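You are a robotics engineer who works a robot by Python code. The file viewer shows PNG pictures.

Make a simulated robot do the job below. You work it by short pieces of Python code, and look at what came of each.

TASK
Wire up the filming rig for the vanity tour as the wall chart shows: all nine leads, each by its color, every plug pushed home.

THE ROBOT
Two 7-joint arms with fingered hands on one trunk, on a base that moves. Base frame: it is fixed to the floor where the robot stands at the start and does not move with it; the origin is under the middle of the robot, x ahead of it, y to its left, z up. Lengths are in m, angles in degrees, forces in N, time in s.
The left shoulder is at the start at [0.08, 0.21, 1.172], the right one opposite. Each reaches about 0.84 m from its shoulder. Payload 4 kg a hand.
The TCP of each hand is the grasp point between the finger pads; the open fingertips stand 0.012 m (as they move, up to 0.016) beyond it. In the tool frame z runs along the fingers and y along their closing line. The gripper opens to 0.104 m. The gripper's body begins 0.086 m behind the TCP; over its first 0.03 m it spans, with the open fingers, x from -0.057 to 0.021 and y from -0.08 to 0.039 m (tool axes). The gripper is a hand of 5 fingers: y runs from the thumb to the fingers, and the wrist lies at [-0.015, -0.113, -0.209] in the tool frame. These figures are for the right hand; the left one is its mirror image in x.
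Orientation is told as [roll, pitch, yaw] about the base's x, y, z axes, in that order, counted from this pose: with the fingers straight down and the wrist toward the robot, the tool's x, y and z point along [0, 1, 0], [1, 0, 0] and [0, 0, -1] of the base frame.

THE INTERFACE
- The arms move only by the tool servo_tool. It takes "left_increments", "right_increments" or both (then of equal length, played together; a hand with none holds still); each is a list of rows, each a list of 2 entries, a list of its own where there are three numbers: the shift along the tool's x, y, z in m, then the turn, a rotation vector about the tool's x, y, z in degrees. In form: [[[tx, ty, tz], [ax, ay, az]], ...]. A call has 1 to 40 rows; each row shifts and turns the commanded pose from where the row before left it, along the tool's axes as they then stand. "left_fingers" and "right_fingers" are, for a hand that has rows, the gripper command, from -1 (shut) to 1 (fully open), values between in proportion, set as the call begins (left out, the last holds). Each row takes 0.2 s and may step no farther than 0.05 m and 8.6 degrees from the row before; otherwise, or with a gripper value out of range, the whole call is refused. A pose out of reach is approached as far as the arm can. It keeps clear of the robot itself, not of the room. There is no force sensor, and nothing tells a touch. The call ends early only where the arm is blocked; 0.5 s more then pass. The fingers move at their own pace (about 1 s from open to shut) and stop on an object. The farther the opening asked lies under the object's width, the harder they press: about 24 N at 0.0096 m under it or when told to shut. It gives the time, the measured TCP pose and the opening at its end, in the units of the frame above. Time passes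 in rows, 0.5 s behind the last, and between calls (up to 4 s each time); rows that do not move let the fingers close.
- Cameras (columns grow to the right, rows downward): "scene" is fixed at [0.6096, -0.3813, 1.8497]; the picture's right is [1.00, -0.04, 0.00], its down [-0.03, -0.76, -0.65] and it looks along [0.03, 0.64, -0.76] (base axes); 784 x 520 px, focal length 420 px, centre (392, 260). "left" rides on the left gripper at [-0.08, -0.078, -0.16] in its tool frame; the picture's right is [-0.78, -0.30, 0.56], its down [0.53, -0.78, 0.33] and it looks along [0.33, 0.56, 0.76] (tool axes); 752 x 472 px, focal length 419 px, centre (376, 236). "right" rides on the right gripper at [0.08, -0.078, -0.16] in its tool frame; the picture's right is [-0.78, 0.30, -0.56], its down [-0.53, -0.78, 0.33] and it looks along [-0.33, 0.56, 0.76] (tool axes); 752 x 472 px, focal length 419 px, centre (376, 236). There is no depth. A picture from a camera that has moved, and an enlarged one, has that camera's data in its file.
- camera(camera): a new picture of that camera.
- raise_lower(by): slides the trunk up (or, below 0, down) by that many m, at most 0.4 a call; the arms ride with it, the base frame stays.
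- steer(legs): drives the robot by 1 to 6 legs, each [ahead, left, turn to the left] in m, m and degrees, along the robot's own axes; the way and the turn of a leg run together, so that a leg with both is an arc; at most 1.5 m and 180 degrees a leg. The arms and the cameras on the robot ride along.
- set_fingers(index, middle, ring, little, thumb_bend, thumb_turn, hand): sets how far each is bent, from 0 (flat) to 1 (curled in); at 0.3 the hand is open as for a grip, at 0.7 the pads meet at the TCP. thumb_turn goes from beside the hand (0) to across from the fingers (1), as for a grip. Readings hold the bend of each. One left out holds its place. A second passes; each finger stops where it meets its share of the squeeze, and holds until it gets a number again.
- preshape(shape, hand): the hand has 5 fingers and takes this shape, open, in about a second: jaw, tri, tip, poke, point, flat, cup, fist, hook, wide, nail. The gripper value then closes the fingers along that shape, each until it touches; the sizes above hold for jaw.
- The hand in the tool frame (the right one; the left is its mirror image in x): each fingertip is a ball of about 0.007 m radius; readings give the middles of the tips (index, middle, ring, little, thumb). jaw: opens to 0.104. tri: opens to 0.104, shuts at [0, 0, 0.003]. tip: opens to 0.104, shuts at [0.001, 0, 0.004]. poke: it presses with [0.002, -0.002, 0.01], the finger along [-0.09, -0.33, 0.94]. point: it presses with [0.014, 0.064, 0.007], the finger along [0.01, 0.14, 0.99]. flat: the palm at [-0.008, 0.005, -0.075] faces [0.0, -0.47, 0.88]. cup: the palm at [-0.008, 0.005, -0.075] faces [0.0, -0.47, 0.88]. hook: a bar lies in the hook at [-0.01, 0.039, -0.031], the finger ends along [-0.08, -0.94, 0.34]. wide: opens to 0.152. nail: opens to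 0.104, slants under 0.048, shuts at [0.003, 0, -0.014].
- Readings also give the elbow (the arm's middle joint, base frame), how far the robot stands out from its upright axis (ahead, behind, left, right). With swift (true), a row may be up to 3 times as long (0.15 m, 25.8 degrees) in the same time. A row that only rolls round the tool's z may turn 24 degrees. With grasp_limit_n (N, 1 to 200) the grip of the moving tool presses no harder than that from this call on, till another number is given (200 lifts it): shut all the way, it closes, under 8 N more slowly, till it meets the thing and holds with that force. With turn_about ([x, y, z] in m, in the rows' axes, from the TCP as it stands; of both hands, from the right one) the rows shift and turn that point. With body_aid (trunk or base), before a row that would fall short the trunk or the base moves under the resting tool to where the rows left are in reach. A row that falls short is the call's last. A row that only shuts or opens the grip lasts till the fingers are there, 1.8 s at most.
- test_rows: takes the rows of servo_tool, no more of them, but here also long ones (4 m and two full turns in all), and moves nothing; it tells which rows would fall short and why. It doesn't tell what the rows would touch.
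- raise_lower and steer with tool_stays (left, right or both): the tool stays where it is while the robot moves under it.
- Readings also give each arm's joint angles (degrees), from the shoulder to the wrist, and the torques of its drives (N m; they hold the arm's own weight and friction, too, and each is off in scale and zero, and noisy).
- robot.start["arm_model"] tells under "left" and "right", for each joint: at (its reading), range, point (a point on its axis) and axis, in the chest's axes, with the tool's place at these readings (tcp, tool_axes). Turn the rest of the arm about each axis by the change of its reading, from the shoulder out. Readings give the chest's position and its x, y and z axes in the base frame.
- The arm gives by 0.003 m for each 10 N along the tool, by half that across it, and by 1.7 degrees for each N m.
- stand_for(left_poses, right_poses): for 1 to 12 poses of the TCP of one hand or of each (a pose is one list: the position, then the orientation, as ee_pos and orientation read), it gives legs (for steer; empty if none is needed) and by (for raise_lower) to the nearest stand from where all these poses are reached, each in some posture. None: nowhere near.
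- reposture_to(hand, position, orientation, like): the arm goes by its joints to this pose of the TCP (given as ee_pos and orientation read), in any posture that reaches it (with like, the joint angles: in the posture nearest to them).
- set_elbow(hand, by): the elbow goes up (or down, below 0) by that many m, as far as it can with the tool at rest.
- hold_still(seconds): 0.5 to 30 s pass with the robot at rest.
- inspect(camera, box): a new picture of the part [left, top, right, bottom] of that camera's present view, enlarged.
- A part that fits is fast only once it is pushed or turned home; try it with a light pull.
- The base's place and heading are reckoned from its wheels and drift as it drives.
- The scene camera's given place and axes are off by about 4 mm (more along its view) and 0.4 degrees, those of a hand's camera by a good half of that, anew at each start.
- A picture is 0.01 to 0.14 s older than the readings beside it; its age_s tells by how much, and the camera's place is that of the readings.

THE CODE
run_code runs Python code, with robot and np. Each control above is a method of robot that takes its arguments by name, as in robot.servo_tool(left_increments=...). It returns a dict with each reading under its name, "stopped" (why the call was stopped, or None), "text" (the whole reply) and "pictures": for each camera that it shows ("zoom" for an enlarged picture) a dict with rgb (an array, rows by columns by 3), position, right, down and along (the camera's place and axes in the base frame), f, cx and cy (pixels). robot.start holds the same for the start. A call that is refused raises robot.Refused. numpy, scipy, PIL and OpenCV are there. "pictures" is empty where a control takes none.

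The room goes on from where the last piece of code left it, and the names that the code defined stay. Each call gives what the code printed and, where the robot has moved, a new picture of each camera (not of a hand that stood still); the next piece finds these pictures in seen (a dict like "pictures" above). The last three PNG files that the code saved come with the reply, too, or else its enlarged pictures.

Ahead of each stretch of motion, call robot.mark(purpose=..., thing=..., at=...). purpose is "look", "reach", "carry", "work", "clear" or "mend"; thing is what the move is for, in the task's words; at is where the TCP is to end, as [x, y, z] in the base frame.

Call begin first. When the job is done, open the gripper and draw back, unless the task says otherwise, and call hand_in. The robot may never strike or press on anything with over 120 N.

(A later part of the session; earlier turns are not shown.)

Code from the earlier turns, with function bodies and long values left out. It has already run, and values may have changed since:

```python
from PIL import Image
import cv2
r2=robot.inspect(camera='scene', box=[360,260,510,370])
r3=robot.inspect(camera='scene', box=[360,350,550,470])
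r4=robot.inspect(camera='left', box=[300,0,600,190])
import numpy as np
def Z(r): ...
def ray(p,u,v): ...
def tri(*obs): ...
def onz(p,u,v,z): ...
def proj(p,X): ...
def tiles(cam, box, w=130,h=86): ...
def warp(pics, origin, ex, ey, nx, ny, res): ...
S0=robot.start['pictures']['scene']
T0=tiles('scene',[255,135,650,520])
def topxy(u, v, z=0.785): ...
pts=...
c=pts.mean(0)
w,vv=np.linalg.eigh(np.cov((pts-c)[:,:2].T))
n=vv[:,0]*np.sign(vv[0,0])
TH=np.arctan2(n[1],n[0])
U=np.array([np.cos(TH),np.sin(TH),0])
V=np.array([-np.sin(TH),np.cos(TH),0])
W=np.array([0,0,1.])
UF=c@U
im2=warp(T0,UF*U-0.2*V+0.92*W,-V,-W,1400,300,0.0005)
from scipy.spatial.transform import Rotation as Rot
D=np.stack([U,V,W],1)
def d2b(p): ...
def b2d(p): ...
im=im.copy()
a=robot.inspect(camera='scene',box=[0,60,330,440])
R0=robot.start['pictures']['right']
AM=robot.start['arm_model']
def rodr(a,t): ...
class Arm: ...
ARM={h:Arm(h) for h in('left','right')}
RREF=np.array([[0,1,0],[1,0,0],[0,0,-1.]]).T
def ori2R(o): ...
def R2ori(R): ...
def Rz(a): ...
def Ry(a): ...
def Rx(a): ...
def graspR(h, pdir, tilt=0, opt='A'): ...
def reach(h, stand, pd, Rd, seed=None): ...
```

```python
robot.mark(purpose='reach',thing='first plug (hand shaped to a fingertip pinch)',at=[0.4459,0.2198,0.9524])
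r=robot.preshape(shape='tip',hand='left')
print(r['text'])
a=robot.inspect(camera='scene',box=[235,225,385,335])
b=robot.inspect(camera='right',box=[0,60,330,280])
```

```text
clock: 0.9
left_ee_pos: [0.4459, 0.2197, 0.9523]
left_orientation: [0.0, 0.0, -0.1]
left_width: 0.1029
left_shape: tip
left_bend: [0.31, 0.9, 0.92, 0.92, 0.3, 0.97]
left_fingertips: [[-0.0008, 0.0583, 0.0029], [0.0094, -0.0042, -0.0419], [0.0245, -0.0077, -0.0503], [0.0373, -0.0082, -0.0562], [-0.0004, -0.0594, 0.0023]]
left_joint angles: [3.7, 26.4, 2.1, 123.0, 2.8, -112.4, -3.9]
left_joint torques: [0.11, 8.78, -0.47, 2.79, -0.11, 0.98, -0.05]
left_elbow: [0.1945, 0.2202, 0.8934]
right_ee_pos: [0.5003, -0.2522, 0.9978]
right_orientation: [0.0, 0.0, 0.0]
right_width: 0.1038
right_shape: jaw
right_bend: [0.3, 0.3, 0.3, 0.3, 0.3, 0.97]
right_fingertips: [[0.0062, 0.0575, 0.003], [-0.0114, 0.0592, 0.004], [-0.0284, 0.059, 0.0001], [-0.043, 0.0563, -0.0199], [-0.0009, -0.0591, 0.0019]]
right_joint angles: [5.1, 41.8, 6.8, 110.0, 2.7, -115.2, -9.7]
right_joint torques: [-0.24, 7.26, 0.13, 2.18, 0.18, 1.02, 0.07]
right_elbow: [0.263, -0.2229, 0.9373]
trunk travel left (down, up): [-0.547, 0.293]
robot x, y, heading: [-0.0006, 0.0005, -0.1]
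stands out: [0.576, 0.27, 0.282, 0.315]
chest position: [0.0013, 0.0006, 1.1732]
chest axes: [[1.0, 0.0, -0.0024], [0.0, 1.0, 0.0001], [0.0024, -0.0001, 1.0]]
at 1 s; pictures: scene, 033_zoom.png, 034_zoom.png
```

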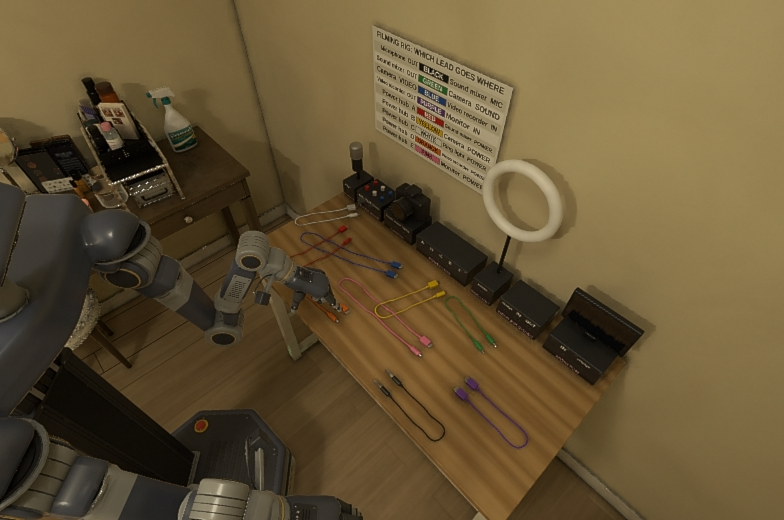

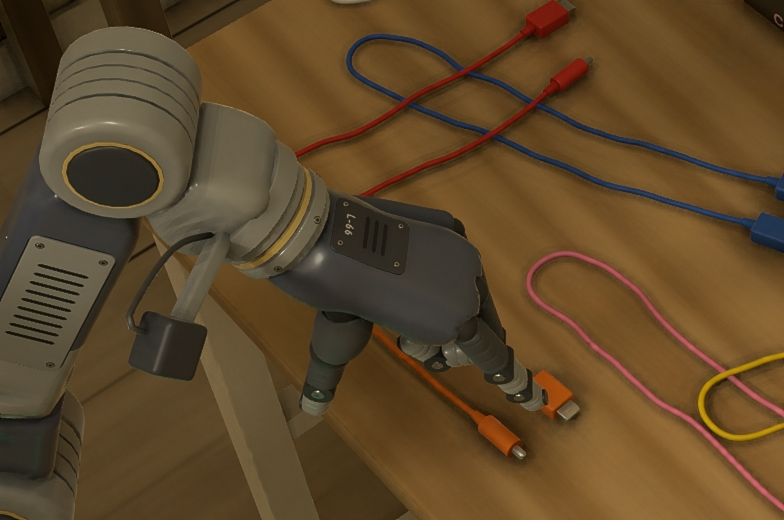

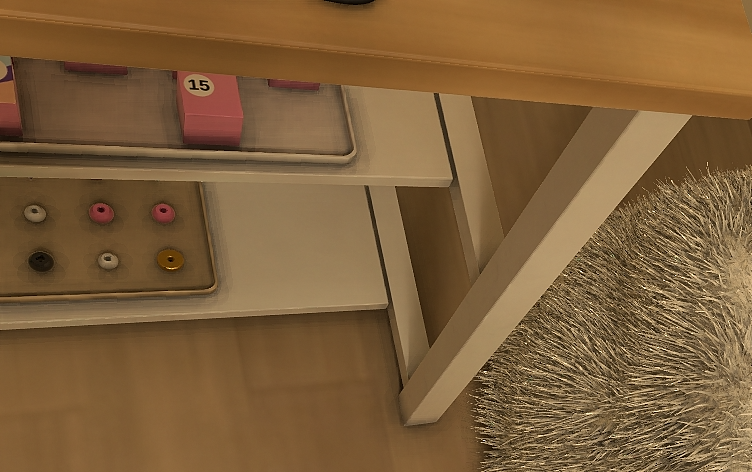

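```python
SOCK=dict(mic=0.309,mixMIC=0.234,mixOUT=0.194,mixPWR=0.154,camSND=0.084,camPWR=0.044,camVID=0.004,A=-0.076,B=-0.116,C=-0.156,D=-0.196,E=-0.236,ring=-0.326,recPWR=-0.416,recIN=-0.456,recOUT=-0.496,monIN=-0.6015,monPWR=-0.6615)
picks=dict(white=(0.89,0.255,-30,'A'),red=(0.795,0.19,0,'A'),yellow=(0.85,-0.195,-12,'A'),blue=(0.82,-0.06,-70,'A'),green=(0.785,-0.43,-103,'A'),pink=(0.686,-0.317,-90,'A'),orange=(0.588,-0.078,-90,'A'),black=(0.546,-0.35,90,'B'))
def show(stand,h='left',tilt=35):
    print('stand',stand)
    for k,(u,v,pd,o) in picks.items(): print('  ',k,*reach(h,stand,[u,v,0.795],graspR(h,pd,tilt,o)))
    for k in ['mic','mixPWR','camVID','C','ring','recIN','monPWR']: print('  ',k,*reach(h,stand,[0.903,SOCK[k],0.82],graspR(h,0,tilt)))
    print('   micB',*reach(h,stand,[0.903,0.309,0.82],graspR(h,0,tilt,'B')))
show((0.21,-0.15,-30,1.19))
show((0.21,-0.30,-20,1.19))
show((0.21,-0.55,-20,1.19))
```

```text
stand (0.21, -0.15, -30, 1.19)
   white [ 39.  30.  40.  70.   5. -49.  17.] 0.0 [0.52 0.   0.92] [0.72 0.22 0.96]
   red [ 25.   4.  22.  95. -32. -59.  90.] 0.0 [ 0.38 -0.01  0.89] [0.66 0.08 0.96]
   yellow [-29.  29.  29.  67. -61. -79. 125.] 0.0 [ 0.44 -0.12  0.92] [ 0.7  -0.28  0.96]
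   blue [ 16.   3.  21.  96.  22. -55.  19.] 0.0 [ 0.38 -0.01  0.89] [0.67 0.03 0.96]
   green [-12.  28.   3.  66.  10. -46.  33.] 0.0 [ 0.47 -0.09  0.92] [ 0.7  -0.28  0.96]
   pink [-11.  -3.  -2. 101.  -6. -50.  57.] 0.0 [0.36 0.02 0.89] [ 0.57 -0.18  0.96]
   orange [ 23. -40.  19. 122.  54. -54. -13.] 0.0 [0.18 0.01 0.97] [0.47 0.05 0.96]
   black [ -61.   36.   14.   59.  -55. -112.   56.] 0.0 [ 0.37 -0.17  0.94] [ 0.43 -0.46  0.98]
   mic [ 33.  38.  44.  65. -37. -46.  64.] 0.0 [ 0.56 -0.01  0.95] [0.77 0.2  0.98]
   mixPWR [ 12.  27.  37.  77. -46. -59.  90.] 0.0 [ 0.49 -0.06  0.92] [0.77 0.04 0.98]
   camVID [ -8.  29.  35.  75. -58. -72. 110.] 0.0 [ 0.48 -0.1   0.92] [ 0.77 -0.11  0.98]
   C [-21.  42.  35.  55. -70. -80. 129.] 0.0 [ 0.49 -0.16  0.96] [ 0.77 -0.27  0.98]
   ring [-17.  80.   6.   2. -55. -80. 168.] 0.0801 [ 0.58 -0.22  1.12] [ 0.79 -0.44  1.09]
   recIN [-24.  98.   4.   2. -55. -78. 172.] 0.4005 [ 0.56 -0.25  1.22] [ 0.73 -0.48  1.29]
   monPWR [-38. 116.  -3.   2. -55. -77. 172.] 0.6902 [ 0.49 -0.26  1.3 ] [ 0.58 -0.5   1.46]
   micB [  79.   83.   12.    2.   36.  -76. -164.] 0.1208 [0.58 0.21 1.14] [0.77 0.44 1.13]
stand (0.21, -0.3, -20, 1.19)
   white [ 51.  51.  40.  36.   6. -42.  -1.] 0.0 [ 0.55 -0.02  0.99] [0.72 0.22 0.96]
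   red [ 27.  21.  37.  79. -22. -48.  62.] 0.0 [ 0.45 -0.13  0.91] [0.66 0.08 0.96]
   yellow [-20.  20.  23.  78. -50. -72. 113.] 0.0 [ 0.42 -0.19  0.9 ] [ 0.7  -0.28  0.96]
   blue [ 27.  15.  24.  84.  32. -66.  -5.] 0.0 [ 0.42 -0.13  0.9 ] [0.67 0.03 0.96]
   green [ -5.  20.   3.  77.  25. -54.  14.] 0.0 [ 0.43 -0.17  0.9 ] [ 0.7  -0.28  0.96]
   pink [ -2. -10.   7. 107.  22. -52.  22.] 0.0 [ 0.29 -0.1   0.9 ] [ 0.57 -0.18  0.96]
   orange [  9. -21.  52. 108.  64. -81. -27.] 0.0 [ 0.23 -0.12  0.91] [0.47 0.05 0.96]
   black [ -56.   13.   -1.   89.  -50. -115.   47.] 0.0065 [ 0.37 -0.18  0.89] [ 0.43 -0.46  0.98]
   mic [ 47.  56.  41.  31. -42. -33.  60.] 0.0 [ 0.58 -0.03  1.01] [0.77 0.2  0.98]
   mixPWR [ 21.  39.  39.  62. -42. -47.  74.] 0.0 [ 0.53 -0.14  0.95] [0.77 0.04 0.98]
   camVID [  1.  31.  35.  71. -51. -60.  95.] 0.0 [ 0.49 -0.19  0.93] [ 0.77 -0.11  0.98]
   C [-17.  35.  33.  65. -62. -72. 115.] 0.0 [ 0.48 -0.23  0.94] [ 0.77 -0.27  0.98]
   ring [-25.  52.  25.  35. -68. -82. 139.] 0.0 [ 0.51 -0.29  0.99] [ 0.77 -0.44  0.98]
   recIN [-26.  82.   3.   2. -53. -78. 167.] 0.2509 [ 0.56 -0.34  1.13] [ 0.77 -0.56  1.12]
   monPWR [-40. 108.  -2.   2. -52. -75. 172.] 0.5474 [ 0.5  -0.38  1.26] [ 0.64 -0.62  1.39]
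   micB [  77.  102.   11.    2.   38.  -72. -172.] 0.4197 [0.52 0.12 1.24] [0.67 0.36 1.33]
stand (0.21, -0.55, -20, 1.19)
   white [ 92.  90.  37.   2.   8. -15. -18.] 0.4811 [ 0.46 -0.1   1.17] [0.53 0.19 1.2 ]
   red [ 74.  65.  41.   6. -28. -21.  35.] 0.0001 [ 0.52 -0.17  1.05] [0.66 0.08 0.96]
   yellow [ 14.  18.  30.  82. -26. -51.  72.] 0.0 [ 0.43 -0.4   0.9 ] [ 0.7  -0.28  0.96]
   blue [ 61.  51.  36.  34.  22. -75. -40.] 0.0 [ 0.53 -0.24  0.99] [0.67 0.03 0.96]
   green [ 27.  17.  12.  80.  42. -80. -21.] 0.0 [ 0.43 -0.37  0.9 ] [ 0.7  -0.28  0.96]
   pink [ 32.   4.  31.  96.  46. -89. -28.] 0.0 [ 0.36 -0.39  0.89] [ 0.57 -0.18  0.96]
   orange [  76.   38.   37.   58.   22. -114.  -64.] 0.0 [ 0.46 -0.25  0.94] [0.47 0.05 0.96]
   black [ 11. -39. -18. 125. -57. -67.  23.] 0.0 [ 0.16 -0.34  0.97] [ 0.43 -0.46  0.98]
   mic [ 76.  93.   5.   2. -60.  -1. 104.] 0.4871 [ 0.52 -0.13  1.19] [0.69 0.12 1.23]
   mixPWR [ 66.  74.  28.   2. -45. -20.  70.] 0.2255 [ 0.56 -0.18  1.09] [0.75 0.04 1.03]
   camVID [ 37.  49.  42.  46. -40. -38.  62.] 0.0 [ 0.57 -0.33  0.98] [ 0.77 -0.11  0.98]
   C [ 13.  35.  37.  67. -45. -52.  82.] 0.0 [ 0.51 -0.41  0.93] [ 0.77 -0.27  0.98]
   ring [ -9.  32.  34.  70. -56. -66. 106.] 0.0 [ 0.48 -0.46  0.93] [ 0.77 -0.44  0.98]
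   recIN [-21.  39.  32.  59. -66. -75. 121.] 0.0 [ 0.48 -0.5   0.95] [ 0.77 -0.57  0.98]
   monPWR [-23.  78.   3.   2. -54. -77. 165.] 0.0315 [ 0.57 -0.58  1.11] [ 0.78 -0.78  1.07]
   micB [  97.  119.   18.    2.   42.  -69. -172.] 0.7451 [ 0.42 -0.12  1.32] [0.47 0.13 1.49]
at 1 s; pictures: none, as the robot has not moved
```

```python
show((0.23,-0.22,-32,1.19))
print(reach('left',(0.23,-0.22,-32,1.19),[0.903,0.234,0.82],graspR('left',0,40,'B')))
print(reach('left',(0.23,-0.22,-32,1.19),[0.546,-0.35,0.795],graspR('left',90,40,'B')))
T1=tiles('scene',[255,190,540,455])
im=warp(T1,d2b([0.95,0.36,0.79]),-V,-U,1700,1000,0.0005)
Image.fromarray(im).save('top.png')
Image.fromarray(np.clip(Z(robot.inspect(camera='left',box=[290,200,400,290]))['rgb']*1.3,0,255).astype(np.uint8)).save('a.png')
```

```text
stand (0.23, -0.22, -32, 1.19)
   white [ 51.  37.  47.  62.   8. -52.  -0.] 0.0 [ 0.57 -0.04  0.94] [0.72 0.22 0.96]
   red [ 34.   6.  33.  94. -20. -53.  71.] 0.0 [ 0.42 -0.09  0.89] [0.66 0.08 0.96]
   yellow [-19.  15.  21.  84. -52. -81. 120.] 0.0 [ 0.44 -0.13  0.9 ] [ 0.7  -0.28  0.96]
   blue [ 25.   2.  30.  97.  33. -63.   3.] 0.0 [ 0.4  -0.09  0.89] [0.67 0.03 0.96]
   green [ -5.  15.   5.  83.  16. -52.  26.] 0.0 [ 0.45 -0.12  0.9 ] [ 0.7  -0.28  0.96]
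   pink [ -1. -16.   1. 112.   6. -47.  42.] 0.0 [ 0.32 -0.03  0.91] [ 0.57 -0.18  0.96]
   orange [ 30. -38.  36. 117.  69. -70. -29.] 0.0 [ 0.21 -0.09  0.96] [0.47 0.05 0.96]
   black [ -75.   22.   28.   80.  -59. -115.   51.] 0.0051 [ 0.37 -0.17  0.91] [ 0.43 -0.46  0.98]
   mic [ 46.  43.  49.  59. -30. -41.  48.] 0.0 [ 0.6  -0.05  0.96] [0.77 0.2  0.98]
   mixPWR [ 23.  26.  40.  79. -37. -54.  76.] 0.0 [ 0.52 -0.11  0.91] [0.77 0.04 0.98]
   camVID [  3.  21.  33.  84. -49. -69. 101.] 0.0 [ 0.48 -0.14  0.9 ] [ 0.77 -0.11  0.98]
   C [-18.  30.  36.  73. -63. -79. 119.] 0.0 [ 0.49 -0.2   0.92] [ 0.77 -0.27  0.98]
   ring [-23.  50.  31.  40. -73. -87. 142.] 0.0 [ 0.52 -0.27  0.98] [ 0.77 -0.44  0.98]
   recIN [-20.  83.   7.   2. -55. -83. 171.] 0.2538 [ 0.59 -0.32  1.13] [ 0.78 -0.55  1.12]
   monPWR [-31. 109.   2.   2. -55. -79. 172.] 0.5751 [ 0.54 -0.34  1.27] [ 0.66 -0.58  1.4 ]
   micB [  89.   92.   14.    2.   33.  -76. -170.] 0.27 [0.57 0.17 1.18] [0.73 0.42 1.23]
(array([  82.,   73.,   14.,    2.,   37.,  -83., -166.]), np.float64(0.0543), array([0.59, 0.13, 1.08]), array([0.78, 0.36, 1.02]))
(array([ -77.,   25.,   33.,   75.,  -65., -115.,   48.]), np.float64(0.0028), array([ 0.36, -0.19,  0.91]), array([ 0.43, -0.47,  0.96]))
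at 1 s; pictures: top.png, a.png
```

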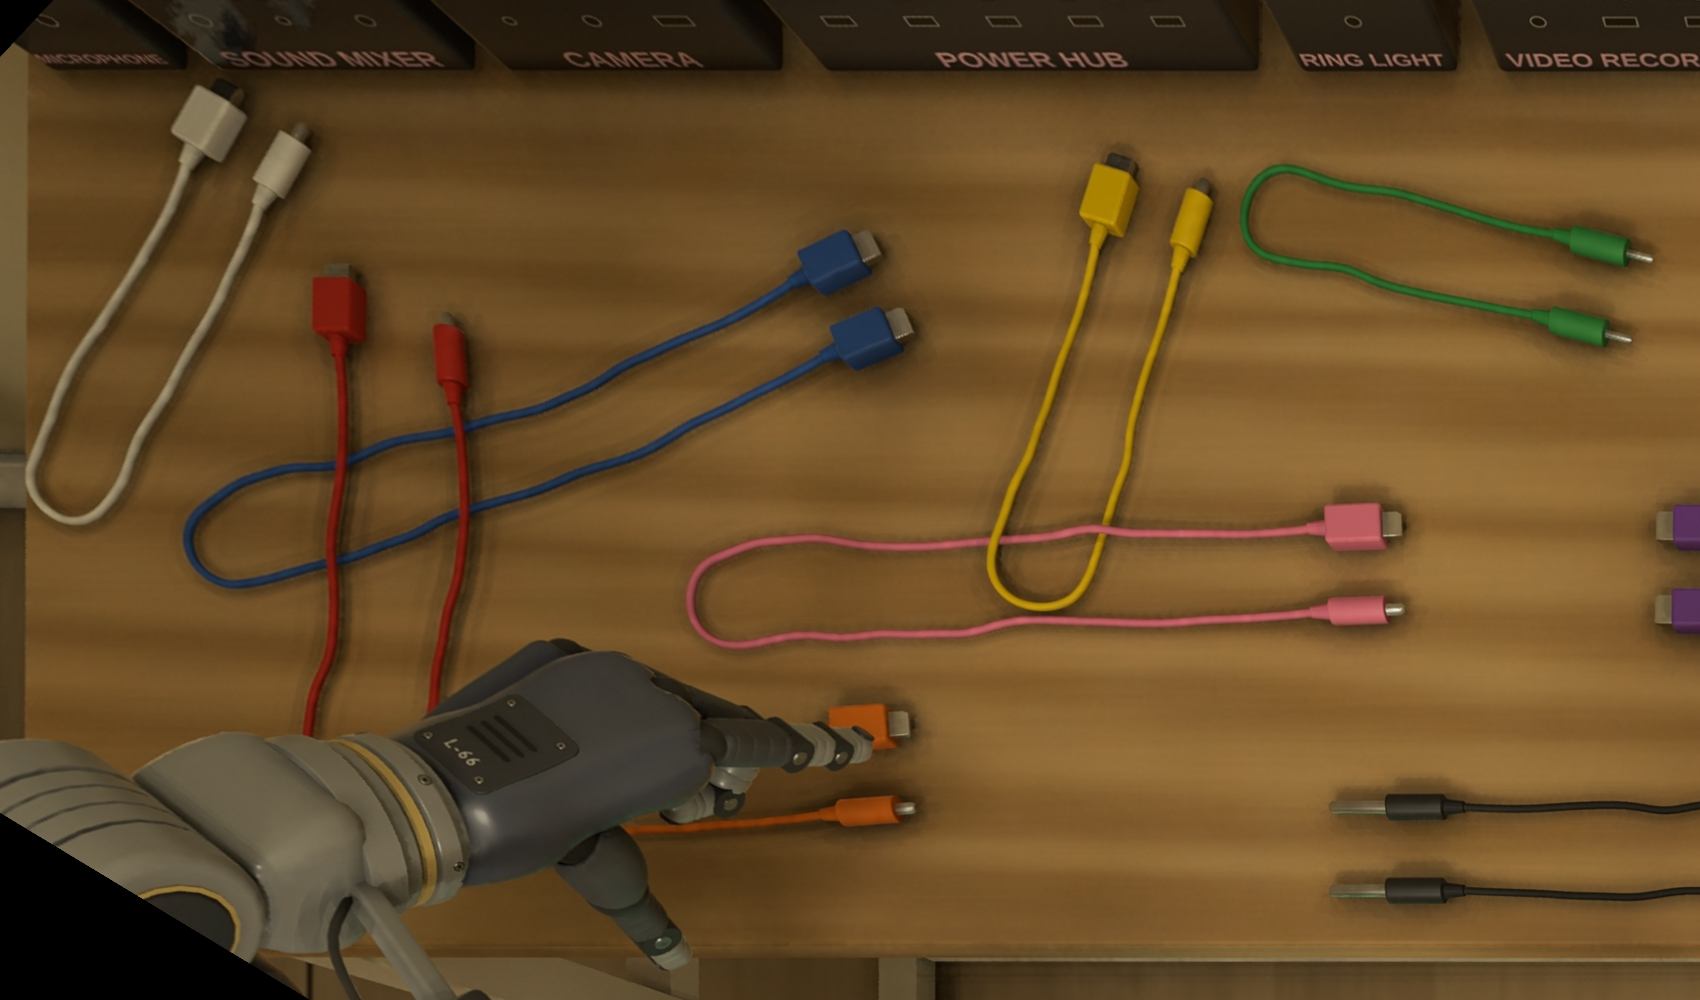

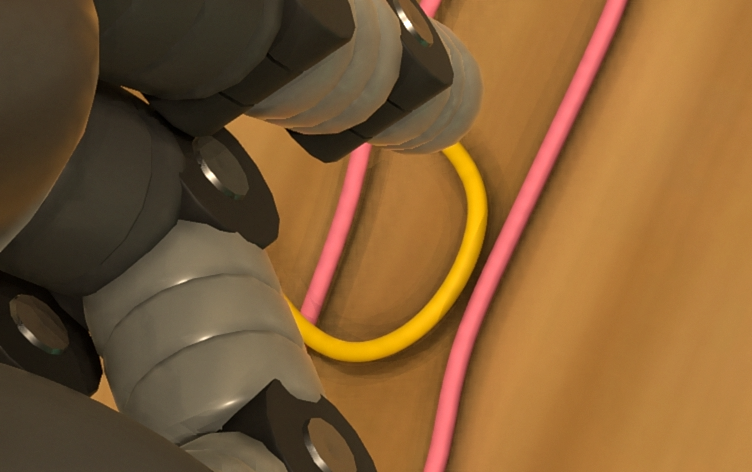

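```python
ST={'r':r}
CMD={}
def pose_of(r,h): return np.array(r[h+'_ee_pos'],float),ori2R(r[h+'_orientation'])
def sync(r,hands=('left','right')):
    ST['r']=r
    for h in hands: CMD[h]=pose_of(r,h)
def brief(r):
    ST['r']=r
    print('t',r['clock'],'stopped:',r['stopped'],'chest',b2d(r['chest position']),'base',r['robot x, y, heading'])
    for h in('left','right'):
        p,R=pose_of(r,h);print(' ',h,'desk',b2d(p),'ori',r[h+'_orientation'],'w',r[h+'_width'],'q',r[h+'_joint angles'],'elb',b2d(r[h+'_elbow']).round(3))
def leg_to(r,u,v,hd):
    x,y,th=r['robot x, y, heading'];t=d2b([u,v,0])-np.array([x,y,0]);dth=hd+np.degrees(TH)-th
    l=Rz(-(th+dth/2))@t
    a=np.radians(dth)/2
    if abs(a)>1e-6:l=l*a/np.sin(a)
    return [round(float(l[0]),4),round(float(l[1]),4),round(float(dth),2)]
lg=leg_to(r,0.23,-0.22,-32);print(lg)
robot.mark(purpose='reach',thing='the leads on the desk',at=list(d2b([0.73,-0.25,0.98])))
r=robot.raise_lower(by=0.025)
r=robot.steer(legs=[lg]);sync(r);brief(r);print(r['text'][-300:])
```

```text
[0.3165, -0.0412, 8.8]
t 4.7 stopped: None chest [ 0.2331 -0.2205  1.1948] base [0.3181, -0.0147, 8.5]
  left desk [ 0.7254 -0.2713  0.977 ] ori [0.0, 0.2, 8.6] w 0.104 q [3.8, 26.9, 2.0, 122.9, 2.9, -113.0, -3.9] elb [ 0.514 -0.139  0.916]
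  right desk [ 0.5189 -0.6996  1.0215] ori [0.0, 0.2, 8.4] w 0.1038 q [5.2, 42.3, 6.7, 109.8, 2.7, -115.5, -9.6] elb [ 0.336 -0.551  0.96 ]
06]
right_elbow: [0.6137, -0.1983, 0.9597]
trunk travel left (down, up): [-0.57, 0.27]
robot x, y, heading: [0.3181, -0.0147, 8.5]
stands out: [0.577, 0.27, 0.282, 0.315]
chest position: [0.3205, -0.0152, 1.1948]
chest axes: [[0.989, 0.1479, -0.0031], [-0.1479, 0.989, 0.0001], [0.0031, 0.0004, 1.0]]
at 5 s; pictures: scene, right, left
```

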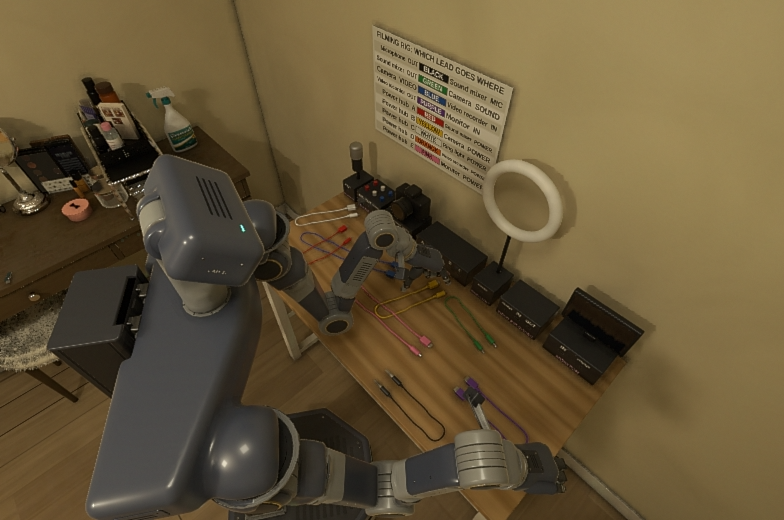

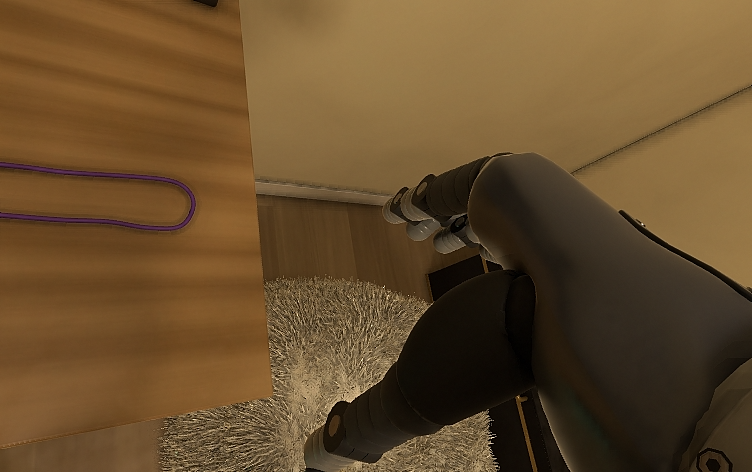

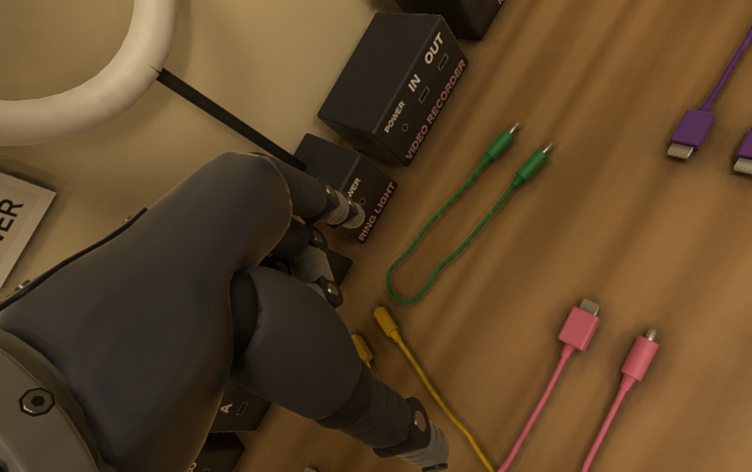

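```python
from scipy.spatial.transform import Slerp
from scipy.ndimage import gaussian_filter1d
def dense(p0,R0,wps,blend=0.03):
    Ps=[p0]+[np.array(w[0],float) for w in wps];Rs=[R0]+[w[1] for w in wps]
    s=[0]
    for i in range(1,len(Ps)):
        a=np.linalg.norm(Rot.from_matrix(Rs[i]@Rs[i-1].T).as_rotvec())
        s.append(s[-1]+max(np.linalg.norm(Ps[i]-Ps[i-1]),a*0.30,1e-6))
    s=np.array(s);N=400;t=np.linspace(0,s[-1],N)
    P=np.stack([np.interp(t,s,np.array(Ps)[:,k]) for k in range(3)],1)
    Q=Slerp(s,Rot.from_matrix(np.array(Rs)))(np.clip(t,0,s[-1])).as_quat()
    for i in range(1,N):
        if Q[i]@Q[i-1]<0:Q[i]*=-1
    if len(wps)>1 and blend>0:
        sg=min(blend/2.0/s[-1]*N,N/8);X=np.hstack([P,Q])
        Xp=np.vstack([2*X[0]-X[:0:-1],X,2*X[-1]-X[-2::-1]])
        X=gaussian_filter1d(Xp,sg,axis=0)[N-1:2*N-1];P=X[:,:3];Q=X[:,3:]
    return t,P,Q/np.linalg.norm(Q,axis=1)[:,None]
def sample(p0,R0,wps,step,blend=0.03,n=None,ramp=2.5):
    t,P,Q=dense(p0,R0,wps,blend);L=t[-1]
    if n is None:n=max(1,int(np.ceil(L/step+(ramp if L>1.5*step else 0))))
    k=np.arange(n)+0.5;v=np.minimum(1,np.minimum(k,n-k)/ramp);c=np.cumsum(v);c=c/c[-1]*L
    out=[]
    for x in c:
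        q=np.array([np.interp(x,t,Q[:,j]) for j in range(4)]);out.append((np.array([np.interp(x,t,P[:,j]) for j in range(3)]),Rot.from_quat(q).as_matrix()))
    out[-1]=(np.array(wps[-1][0],float),wps[-1][1]);return out
def to_rows(p,R,poses):
    rows=[]
    for p1,R1 in poses:
        rows.append([[float(x) for x in R.T@(p1-p)],[float(x) for x in np.degrees(Rot.from_matrix(R.T@R1).as_rotvec())]]);p,R=p1,R1
    return rows
def wcmd(w): return float(np.clip(w/0.052-1,-1,1))
def plan(moves,step=0.04,blend=0.03):
    mv={h:[(d2b(p),D@R) for p,R in w] for h,w in moves.items()}
    n=max(len(sample(*CMD[h],w,step,blend)) for h,w in mv.items())
    return {h:sample(*CMD[h],w,step,blend,n) for h,w in mv.items()}
def test(moves,step=0.04,blend=0.03):
    ps=plan(moves,step,blend)
    t=robot.test_rows(**{h+'_increments':to_rows(*CMD[h],ps[h]) for h in ps});print(len(list(ps.values())[0]),'rows:',t['text']);return t
def go(moves,step=0.04,blend=0.03,w=None,pad=0,quiet=False,**kw):
    # moves: {hand:[(pos,R) in the desk frame,...]}
    ps=plan(moves,step,blend);a={}
    for h in ps:
        a[h+'_increments']=to_rows(*CMD[h],ps[h])+[[[0,0,0],[0,0,0]]]*pad
        if w and h in w:a[h+'_fingers']=wcmd(w[h])
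    r=robot.servo_tool(**a,**kw);ST['r']=r
    for h in ps:
        CMD[h]=ps[h][-1];p,R=pose_of(r,h)
        print(h,'rows',len(ps[h]),'at',b2d(p),'err mm',(b2d(p-CMD[h][0])*1000).round(1),'deg',b2d(np.degrees(Rot.from_matrix(R@CMD[h][1].T).as_rotvec())).round(2),'w',r[h+'_width'],'q',r[h+'_joint angles'],'elb z',r[h+'_elbow'][2])
    if r['stopped']: print('STOPPED',r['stopped']);print(r['text'][-600:]);sync(r,list(ps))
    return r
def mark(purpose,thing,p): robot.mark(purpose=purpose,thing=thing,at=[float(x) for x in d2b(p)])
TILT=35
Rg=graspR('left',-14,TILT);pg=np.array([0.85,-0.195,0.795])
pre=pg+np.array([-0.01,0,0.055])
test({'left':[(pre,Rg)]})
```

```text
18 rows: every row is in reach
left fingertips at the last pose, as now bent (base frame): [[0.738, 0.452, 0.85], [0.733, 0.38, 0.884], [0.719, 0.368, 0.882], [0.707, 0.362, 0.88], [0.79, 0.346, 0.849]]
at 5 s; pictures: scene
```

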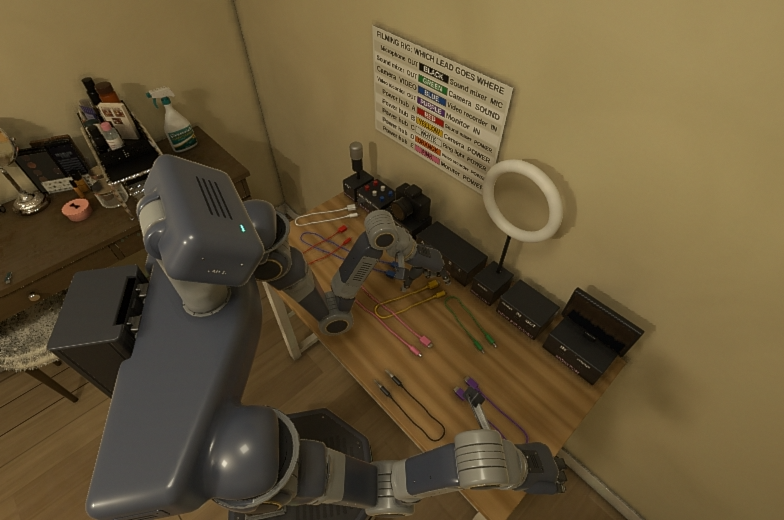

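```python
SZ={'scene':(784,520),'left':(752,472),'right':(752,472)}
def campic(cam): return robot.camera(camera=cam)['pictures'][cam]
def grab(cam,Xd,full=None,zoom=6,fix=None):
    full=campic(cam) if full is None else full
    f2=fix(full) if fix else full
    u,v=proj(f2,d2b(Xd));Wd,Hd=SZ[cam];w=int(np.ceil(Wd/zoom));h=int(np.ceil(Hd/zoom))
    if not(0<u<Wd and 0<v<Hd) or (d2b(Xd)-f2['position'])@f2['along']<=0:return None
    x0=int(np.clip(u-w/2,0,Wd-w));y0=int(np.clip(v-h/2,0,Hd-h))
    p=dict(Z(robot.inspect(camera=cam,box=[x0,y0,x0+w,y0+h])));p['cam']=cam;return p
def rect(p,c,ex,ey,w,h,res):
    # c, ex, ey in desk frame; centre of the output is c
    nx=int(round(w/res))|1;ny=int(round(h/res))|1;ex=d2b(ex);ey=d2b(ey)
    return warp([p] if isinstance(p,dict) else p,d2b(c)-ex*res*(nx//2)-ey*res*(ny//2),ex,ey,nx,ny,res)
def gain(im,g=1.6): return np.clip(255*(im/255.*g)**0.8,0,255).astype(np.uint8)
def save(im,name='a.png'): Image.fromarray(im).save(name)
full=campic('left');CAL0={}
ims=[]
for k in ['recPWR','recIN','recOUT','A']:
    p=grab('left',[0.92,SOCK[k],0.818],full);CAL0[k]=p
    ims.append(gain(rect(p,[0.92,SOCK[k],0.818],[0,-1,0],[0,0,-1],0.034,0.03,0.0001),2))
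save(np.hstack(ims))
save(CAL0['recIN']['rgb'],'b.png')
```

```text
at 5 s; pictures: a.png, b.png
```

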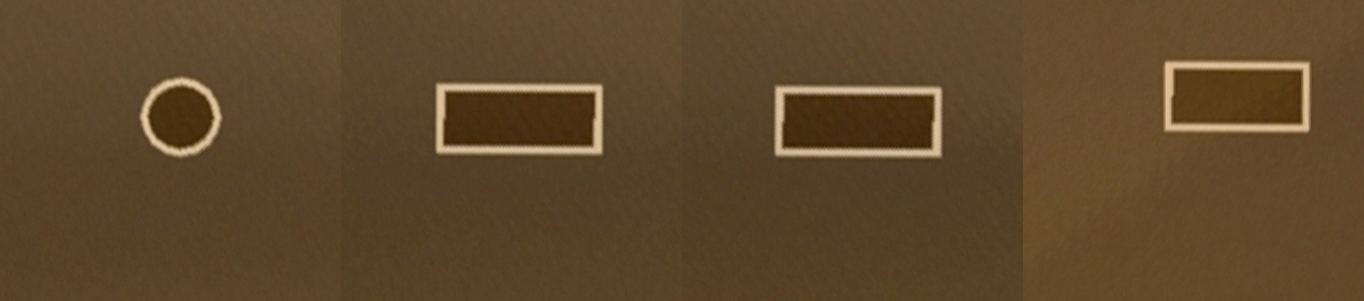

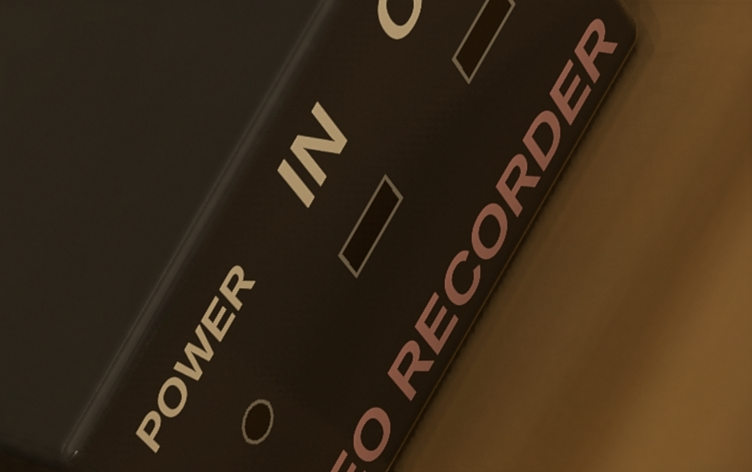

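```python
from scipy.optimize import least_squares, minimize
D0=D.copy()
CALIB=dict(ep={0:np.zeros(4),1:np.zeros(4)},cam={c:np.zeros(6) for c in('scene','left','right')})
EP=1
def epT(e,C=None):
    a=(C or CALIB)['ep'][e];return D0@Rz(np.degrees(a[3])),D0@a[:3]   # desk -> odometry frame
def setep(e):
    global EP,D,OFF
    EP=e;D,OFF=epT(e)
setep(1)
def d2b(p): return D@np.array(p,float)+OFF
def b2d(p): return D.T@(np.array(p,float)-OFF)
def fix(p,C=None):
    C=C or CALIB;c=p['cam'];Dm,o=epT(0 if c=='scene' else p['ep'],C);d=C['cam'][c]
    Rc=Dm.T@np.stack([p['right'],p['down'],p['along']],1);pc=Dm.T@(np.array(p['position'])-o)
    pc=pc+Rc@d[:3];Rc=Rc@Rot.from_rotvec(d[3:]).as_matrix()
    q=dict(p);q.update(position=pc,right=Rc[:,0],down=Rc[:,1],along=Rc[:,2]);return q
def tag(p,cam): p=dict(p);p['cam']=cam;p['ep']=EP;return p
def campic(cam): return tag(robot.camera(camera=cam)['pictures'][cam],cam)
def grab(cam,X,full=None,zoom=6):
    f2=fix(campic(cam) if full is None else full)
    u,v=proj(f2,X);Wd,Hd=SZ[cam];w=int(np.ceil(Wd/zoom));h=int(np.ceil(Hd/zoom))
    if not(0<u<Wd and 0<v<Hd) or (np.array(X)-f2['position'])@f2['along']<=0:return None
    x0=int(np.clip(u-w/2,0,Wd-w));y0=int(np.clip(v-h/2,0,Hd-h))
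    return tag(Z(robot.inspect(camera=cam,box=[x0,y0,x0+w,y0+h])),cam)
def rect(p,c,ex,ey,w,h,res):
    nx=int(round(w/res))|1;ny=int(round(h/res))|1;ex=np.array(ex,float);ey=np.array(ey,float)
    return warp([fix(q) for q in([p] if isinstance(p,dict) else p)],np.array(c)-ex*res*(nx//2)-ey*res*(ny//2),ex,ey,nx,ny,res)
KIND=dict(mic='big',mixMIC='big',mixOUT='jack',camSND='jack',mixPWR='bar',camPWR='bar',ring='bar',recPWR='bar',monPWR='bar',camVID='hdmi',recIN='hdmi',recOUT='hdmi',monIN='hdmi',A='usb',B='usb',C='usb',D='usb',E='usb')
RIM=dict(big=(0.0080,),jack=(0.0052,),bar=(0.0071,),hdmi=(0.0158,0.0063),usb=(0.0138,0.0063))
SP={k:np.array([0.92,v,0.818]) for k,v in SOCK.items()}
def templ(kind,res):
    s=RIM[kind];nx=int((s[0]/2+0.0016)/res);ny=int((s[-1]/2+0.0016)/res)
    x,y=np.meshgrid(np.arange(-nx,nx+1)*res,np.arange(-ny,ny+1)*res)
    d=np.hypot(x,y)-s[0]/2 if len(s)==1 else np.maximum(abs(x)-s[0]/2,abs(y)-s[1]/2)
    return np.exp(-(d/0.0005)**2).astype(np.float32)
def findsock(p,k,search=0.008,res=0.0001):
    T=templ(KIND[k],res);im=rect(p,SP[k],[0,-1,0],[0,0,-1],T.shape[1]*res+2*search,T.shape[0]*res+2*search,res)
    g=im.astype(np.float32).mean(2);m=cv2.matchTemplate(g,T,cv2.TM_CCOEFF_NORMED);j,i=np.unravel_index(m.argmax(),m.shape)
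    if not(0<i<m.shape[1]-1 and 0<j<m.shape[0]-1):return None,0,im
    di=(m[j,i-1]-m[j,i+1])/(2*(m[j,i-1]-2*m[j,i]+m[j,i+1]));dj=(m[j-1,i]-m[j+1,i])/(2*(m[j-1,i]-2*m[j,i]+m[j+1,i]))
    off=np.array([0,-(i+di-(m.shape[1]-1)/2)*res,-(j+dj-(m.shape[0]-1)/2)*res]);return off,float(m.max()),im
OBS=[]
def addobs(p,k,thr=0.7,search=0.008):
    off,sc,im=findsock(p,k,search)
    if sc<thr:return None
    uv=proj(fix(p),SP[k]+off);q={a:b for a,b in p.items() if a!='rgb'};OBS.append((q,k,uv));return (k,(off[1:]*1000).round(2).tolist(),round(sc,2))
def survey(cam,keys=None,thr=0.7):
    full=campic(cam);out=[]
    for k in keys or SOCK:
        p=grab(cam,SP[k],full)
        if p is not None:
            o=addobs(p,k,thr)
            if o:out.append(o)
    print(cam,out)
for k,p in CAL0.items(): print(addobs(tag(p,'left'),k))
for k in SOCK:
    best=None
    for p in T0:
        u,v=proj(fix(tag(p,'scene')),SP[k]);m=min(u,784-u,v,520-v)
        if best is None or m>best[0]:best=(m,p)
    print(addobs(tag(best[1],'scene'),k,0.4),end=' ')
def plan(moves,step=0.04,blend=0.03):
    mv={h:[(d2b(p),D@R) for p,R in w] for h,w in moves.items()}
    n=max(len(sample(*CMD[h],w,step,blend)) for h,w in mv.items())
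    return {h:sample(*CMD[h],w,step,blend,n) for h,w in mv.items()}
def go(moves,step=0.04,blend=0.03,w=None,pad=0,**kw):
    ps=plan(moves,step,blend);a={}
    for h in ps:
        a[h+'_increments']=to_rows(*CMD[h],ps[h])+[[[0,0,0],[0,0,0]]]*pad
        if w and h in w:a[h+'_fingers']=wcmd(w[h])
    r=robot.servo_tool(**a,**kw);ST['r']=r
    for h in ps:
        CMD[h]=ps[h][-1];p,R=pose_of(r,h)
        print(h,'rows',len(ps[h]),'at',b2d(p),'err mm',(D.T@(p-CMD[h][0])*1000).round(1),'deg',(D.T@np.degrees(Rot.from_matrix(R@CMD[h][1].T).as_rotvec())).round(2),'w',r[h+'_width'],'q',np.round(r[h+'_joint angles']).astype(int).tolist(),'elb z',r[h+'_elbow'][2])
    if r['stopped']: print('STOPPED',r['stopped']);print(r['text'][-600:]);sync(r,list(ps))
    return r
print()
mark('reach','yellow lead, flat plug',pg)
r=go({'left':[(pre,Rg)]},w={'left':0.034})
print(r['left_fingertips'],r['left_bend'],r['chest position'])
survey('left')
```

```text
('recPWR', [-1.04, 3.35], 0.94)
('recIN', [-0.78, 3.15], 0.95)
('recOUT', [-0.58, 2.9], 0.96)
('A', [-4.38, 5.38], 0.95)
('mic', [-0.11, 1.07], 0.82) ('mixMIC', [-0.09, 0.91], 0.81) ('mixOUT', [-0.1, 0.81], 0.8) ('mixPWR', [-0.03, 0.67], 0.83) ('camSND', [-0.08, 0.84], 0.83) ('camPWR', [-0.03, 0.73], 0.82) ('camVID', [-0.11, 0.77], 0.82) ('A', [-0.08, 0.57], 0.8) ('B', [-0.1, 0.46], 0.8) ('C', [-0.11, 0.45], 0.84) ('D', [-0.15, 0.42], 0.84) ('E', [-0.13, 0.28], 0.87) ('ring', [-0.14, 0.33], 0.87) ('recPWR', [-0.24, 0.21], 0.9) ('recIN', [-0.27, 0.16], 0.88) ('recOUT', [-0.31, 0.07], 0.87) ('monIN', [0.07, -0.1], 0.89) ('monPWR', [0.08, -0.11], 0.92) 
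left rows 18 at [ 0.8378 -0.1948  0.8518] err mm [-2.2  0.2  1.8] deg [ 0.05  0.19 -0.5 ] w 0.033 q [-7, 14, 5, 95, -47, -89, 113] elb z 0.899
[[0.0012, 0.0241, 0.0039], [0.0092, -0.0038, -0.0474], [0.0243, -0.0067, -0.0557], [0.0361, -0.0082, -0.0624], [-0.0003, -0.0246, 0.0035]] [0.57, 0.93, 0.95, 0.96, 0.58, 1.0] [0.3198, -0.016, 1.1939]
left [('mixPWR', [1.37, 3.6], 0.92), ('camSND', [1.67, 3.13], 0.95), ('camPWR', [1.9, 2.82], 0.95), ('camVID', [1.98, 2.56], 0.95), ('A', [2.18, 1.96], 0.94), ('B', [2.24, 1.66], 0.93), ('C', [2.29, 1.36], 0.93), ('D', [2.3, 1.05], 0.92), ('E', [2.27, 0.75], 0.91)]
at 9 s; pictures: scene, left, 067_zoom.png, 068_zoom.png, 069_zoom.png
```

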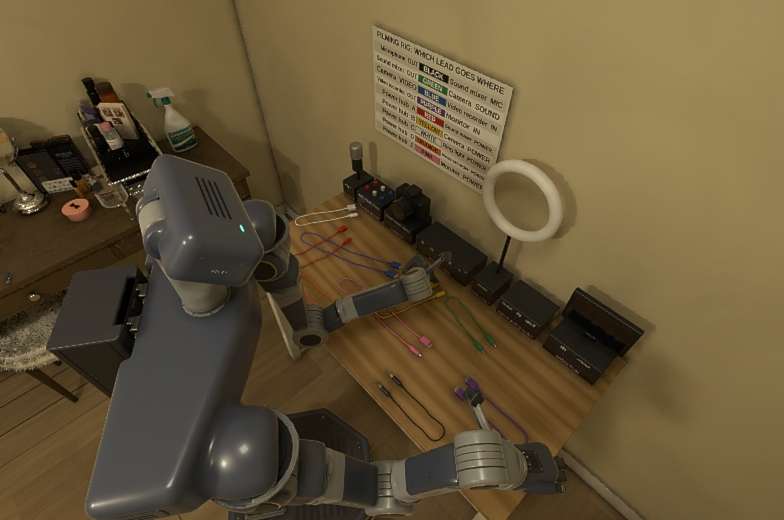

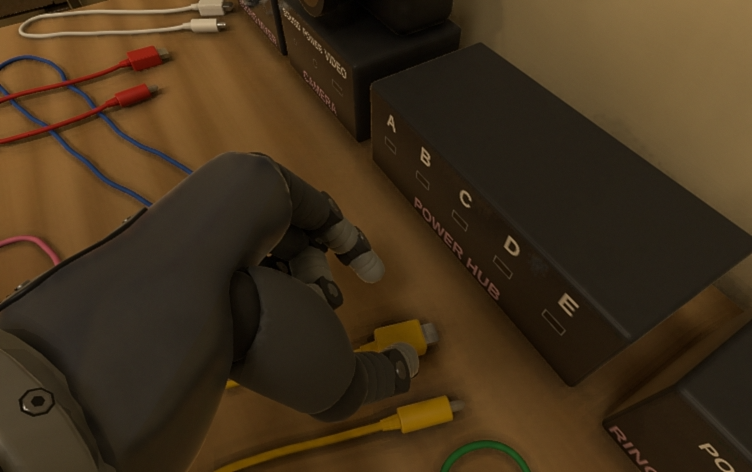

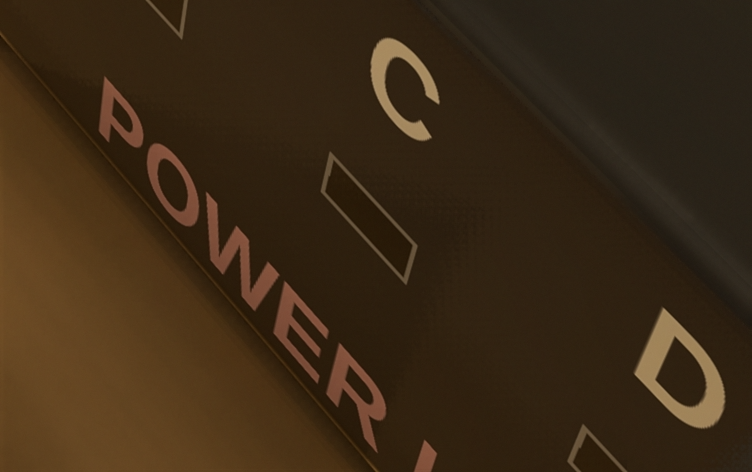

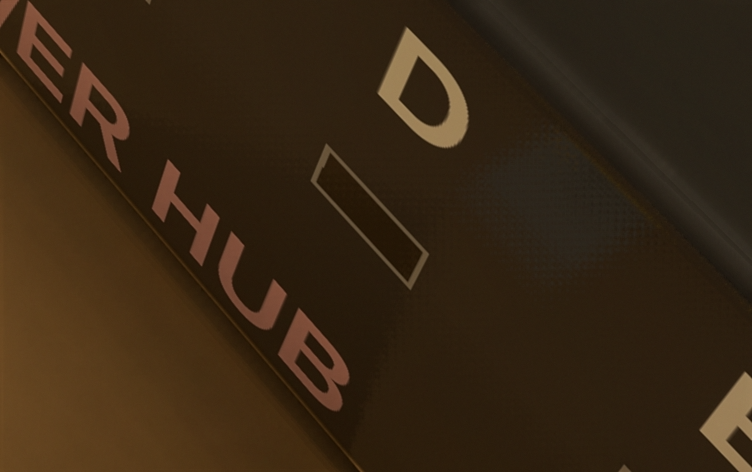

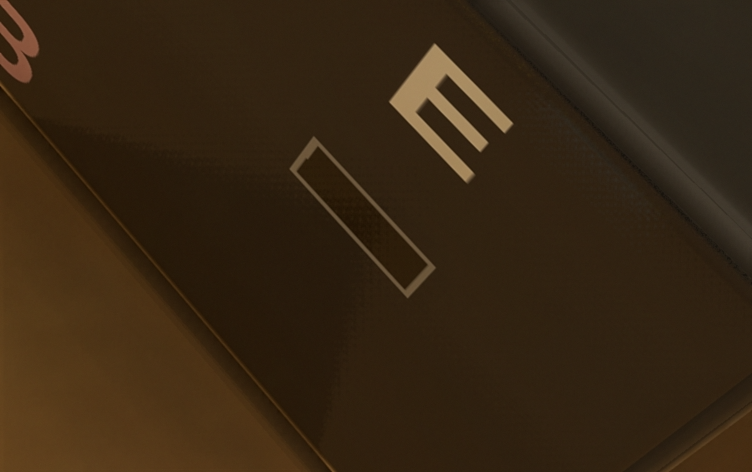

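```python
KEYS=list(SOCK);TIES=[]
def bundle(verbose=True):
    eps=sorted(CALIB['ep']);cams=['scene','left','right']
    def unpack(x):
        C=dict(ep={e:x[4*i:4*i+4] for i,e in enumerate(eps)});o=4*len(eps)
        C['cam']={c:x[o+6*i:o+6*i+6] for i,c in enumerate(cams)};o+=18
        S={k:np.array([0.92,SOCK[k]+x[o+1+i],0.818+x[o]]) for i,k in enumerate(KEYS)};return C,S,x[o:]
    def res(x,raw=False):
        C,S,y=unpack(x);out=[]
        for p,k,uv in OBS:
            q=fix(p,C);d=(S[k]-q['position'])@q['along'];e=(proj(q,S[k])-uv)/q['f']*d
            out+=list(e*1000 if raw else e/(0.00012+0.0003*d))
        if raw:return np.array(out).reshape(-1,2)
        for t in TIES:
            qs=[(fix(p,C),u,v) for p,u,v in t];X,_=tri(*qs)
            for q,u,v in qs: d=(X-q['position'])@q['along'];out+=list((proj(q,X)-[u,v])/q['f']*d/0.0008)
        for e in eps: out+=list(C['ep'][e]/[0.03,0.03,0.0003,0.03])
        out+=list((C['ep'][1]-C['ep'][0])/[0.006,0.006,1,0.006])
        for c in cams:
            s=1 if c=='scene' else 0.55;out+=list(C['cam'][c]/(s*np.array([0.003,0.003,0.005,0.005,0.005,0.005])))
        out+=[y[0]/0.01]+list(y[1:]/0.0004)
        return np.array(out)
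    x0=np.r_[np.concatenate([CALIB['ep'][e] for e in eps]),np.concatenate([CALIB['cam'][c] for c in cams]),SP['A'][2]-0.818,[SP[k][1]-SOCK[k] for k in KEYS]]
    s=least_squares(res,x0,x_scale=0.001,loss='soft_l1',f_scale=2);C,S,y=unpack(s.x);CALIB.update(C);SP.update(S);setep(EP)
    e=res(s.x,True)
    if verbose:
        print('zs',SP['A'][2],'dV mm',(y[1:]*1000).round(1));print({k:(v*1000).round(1).tolist() for k,v in C['ep'].items()},{k:(v*1000).round(1).tolist() for k,v in C['cam'].items()})
        print('rms mm',{c:np.sqrt((e[[o[0]['cam']==c for o in OBS]]**2).mean()).round(3) for c in cams if any(o[0]['cam']==c for o in OBS)})
    return e
def meta(p,cam,ep): q={a:b for a,b in p.items() if a!='rgb'};q['cam']=cam;q['ep']=ep;return q
for a,b in [((r4,510,333),(r3,107,95)),((r4,623,343),(r3,59,137)),((r4,324,239),(r2,326,453)),((r4,151,33),(r2,681,410)),((r4,197,42),(r2,624,440))]:
    TIES.append([(meta(Z(a[0]),'left',0),a[1],a[2]),(meta(Z(b[0]),'scene',0),b[1],b[2])])
e=bundle()
full=campic('left')
Y1=grab('left',[0.85,-0.195,0.79],full,4);Y2=grab('left',[0.84,-0.236,0.79],full,4)
save(np.hstack([gain(Y1['rgb'],1.3),gain(Y2['rgb'],1.3)]))
```

```text
zs 0.8188665585214118 dV mm [ 0.   0.  -0.   0.1  0.1  0.1  0.1 -0.2 -0.1 -0.1 -0.1 -0.2 -0.  -0.   0.   0.1  0.1  0.1]
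{0: [0.5, -0.3, 0.0, 3.2], 1: [-0.7, -1.2, -0.0, 1.7]} {'scene': [-0.4, -0.8, 1.5, 0.7, -0.6, -3.9], 'left': [0.0, 1.1, -1.0, -4.1, 2.5, -4.9], 'right': [-0.0, 0.0, -0.0, 0.0, -0.0, -0.0]}
rms mm {'scene': np.float64(0.085), 'left': np.float64(0.08)}
at 9 s; pictures: a.png
```

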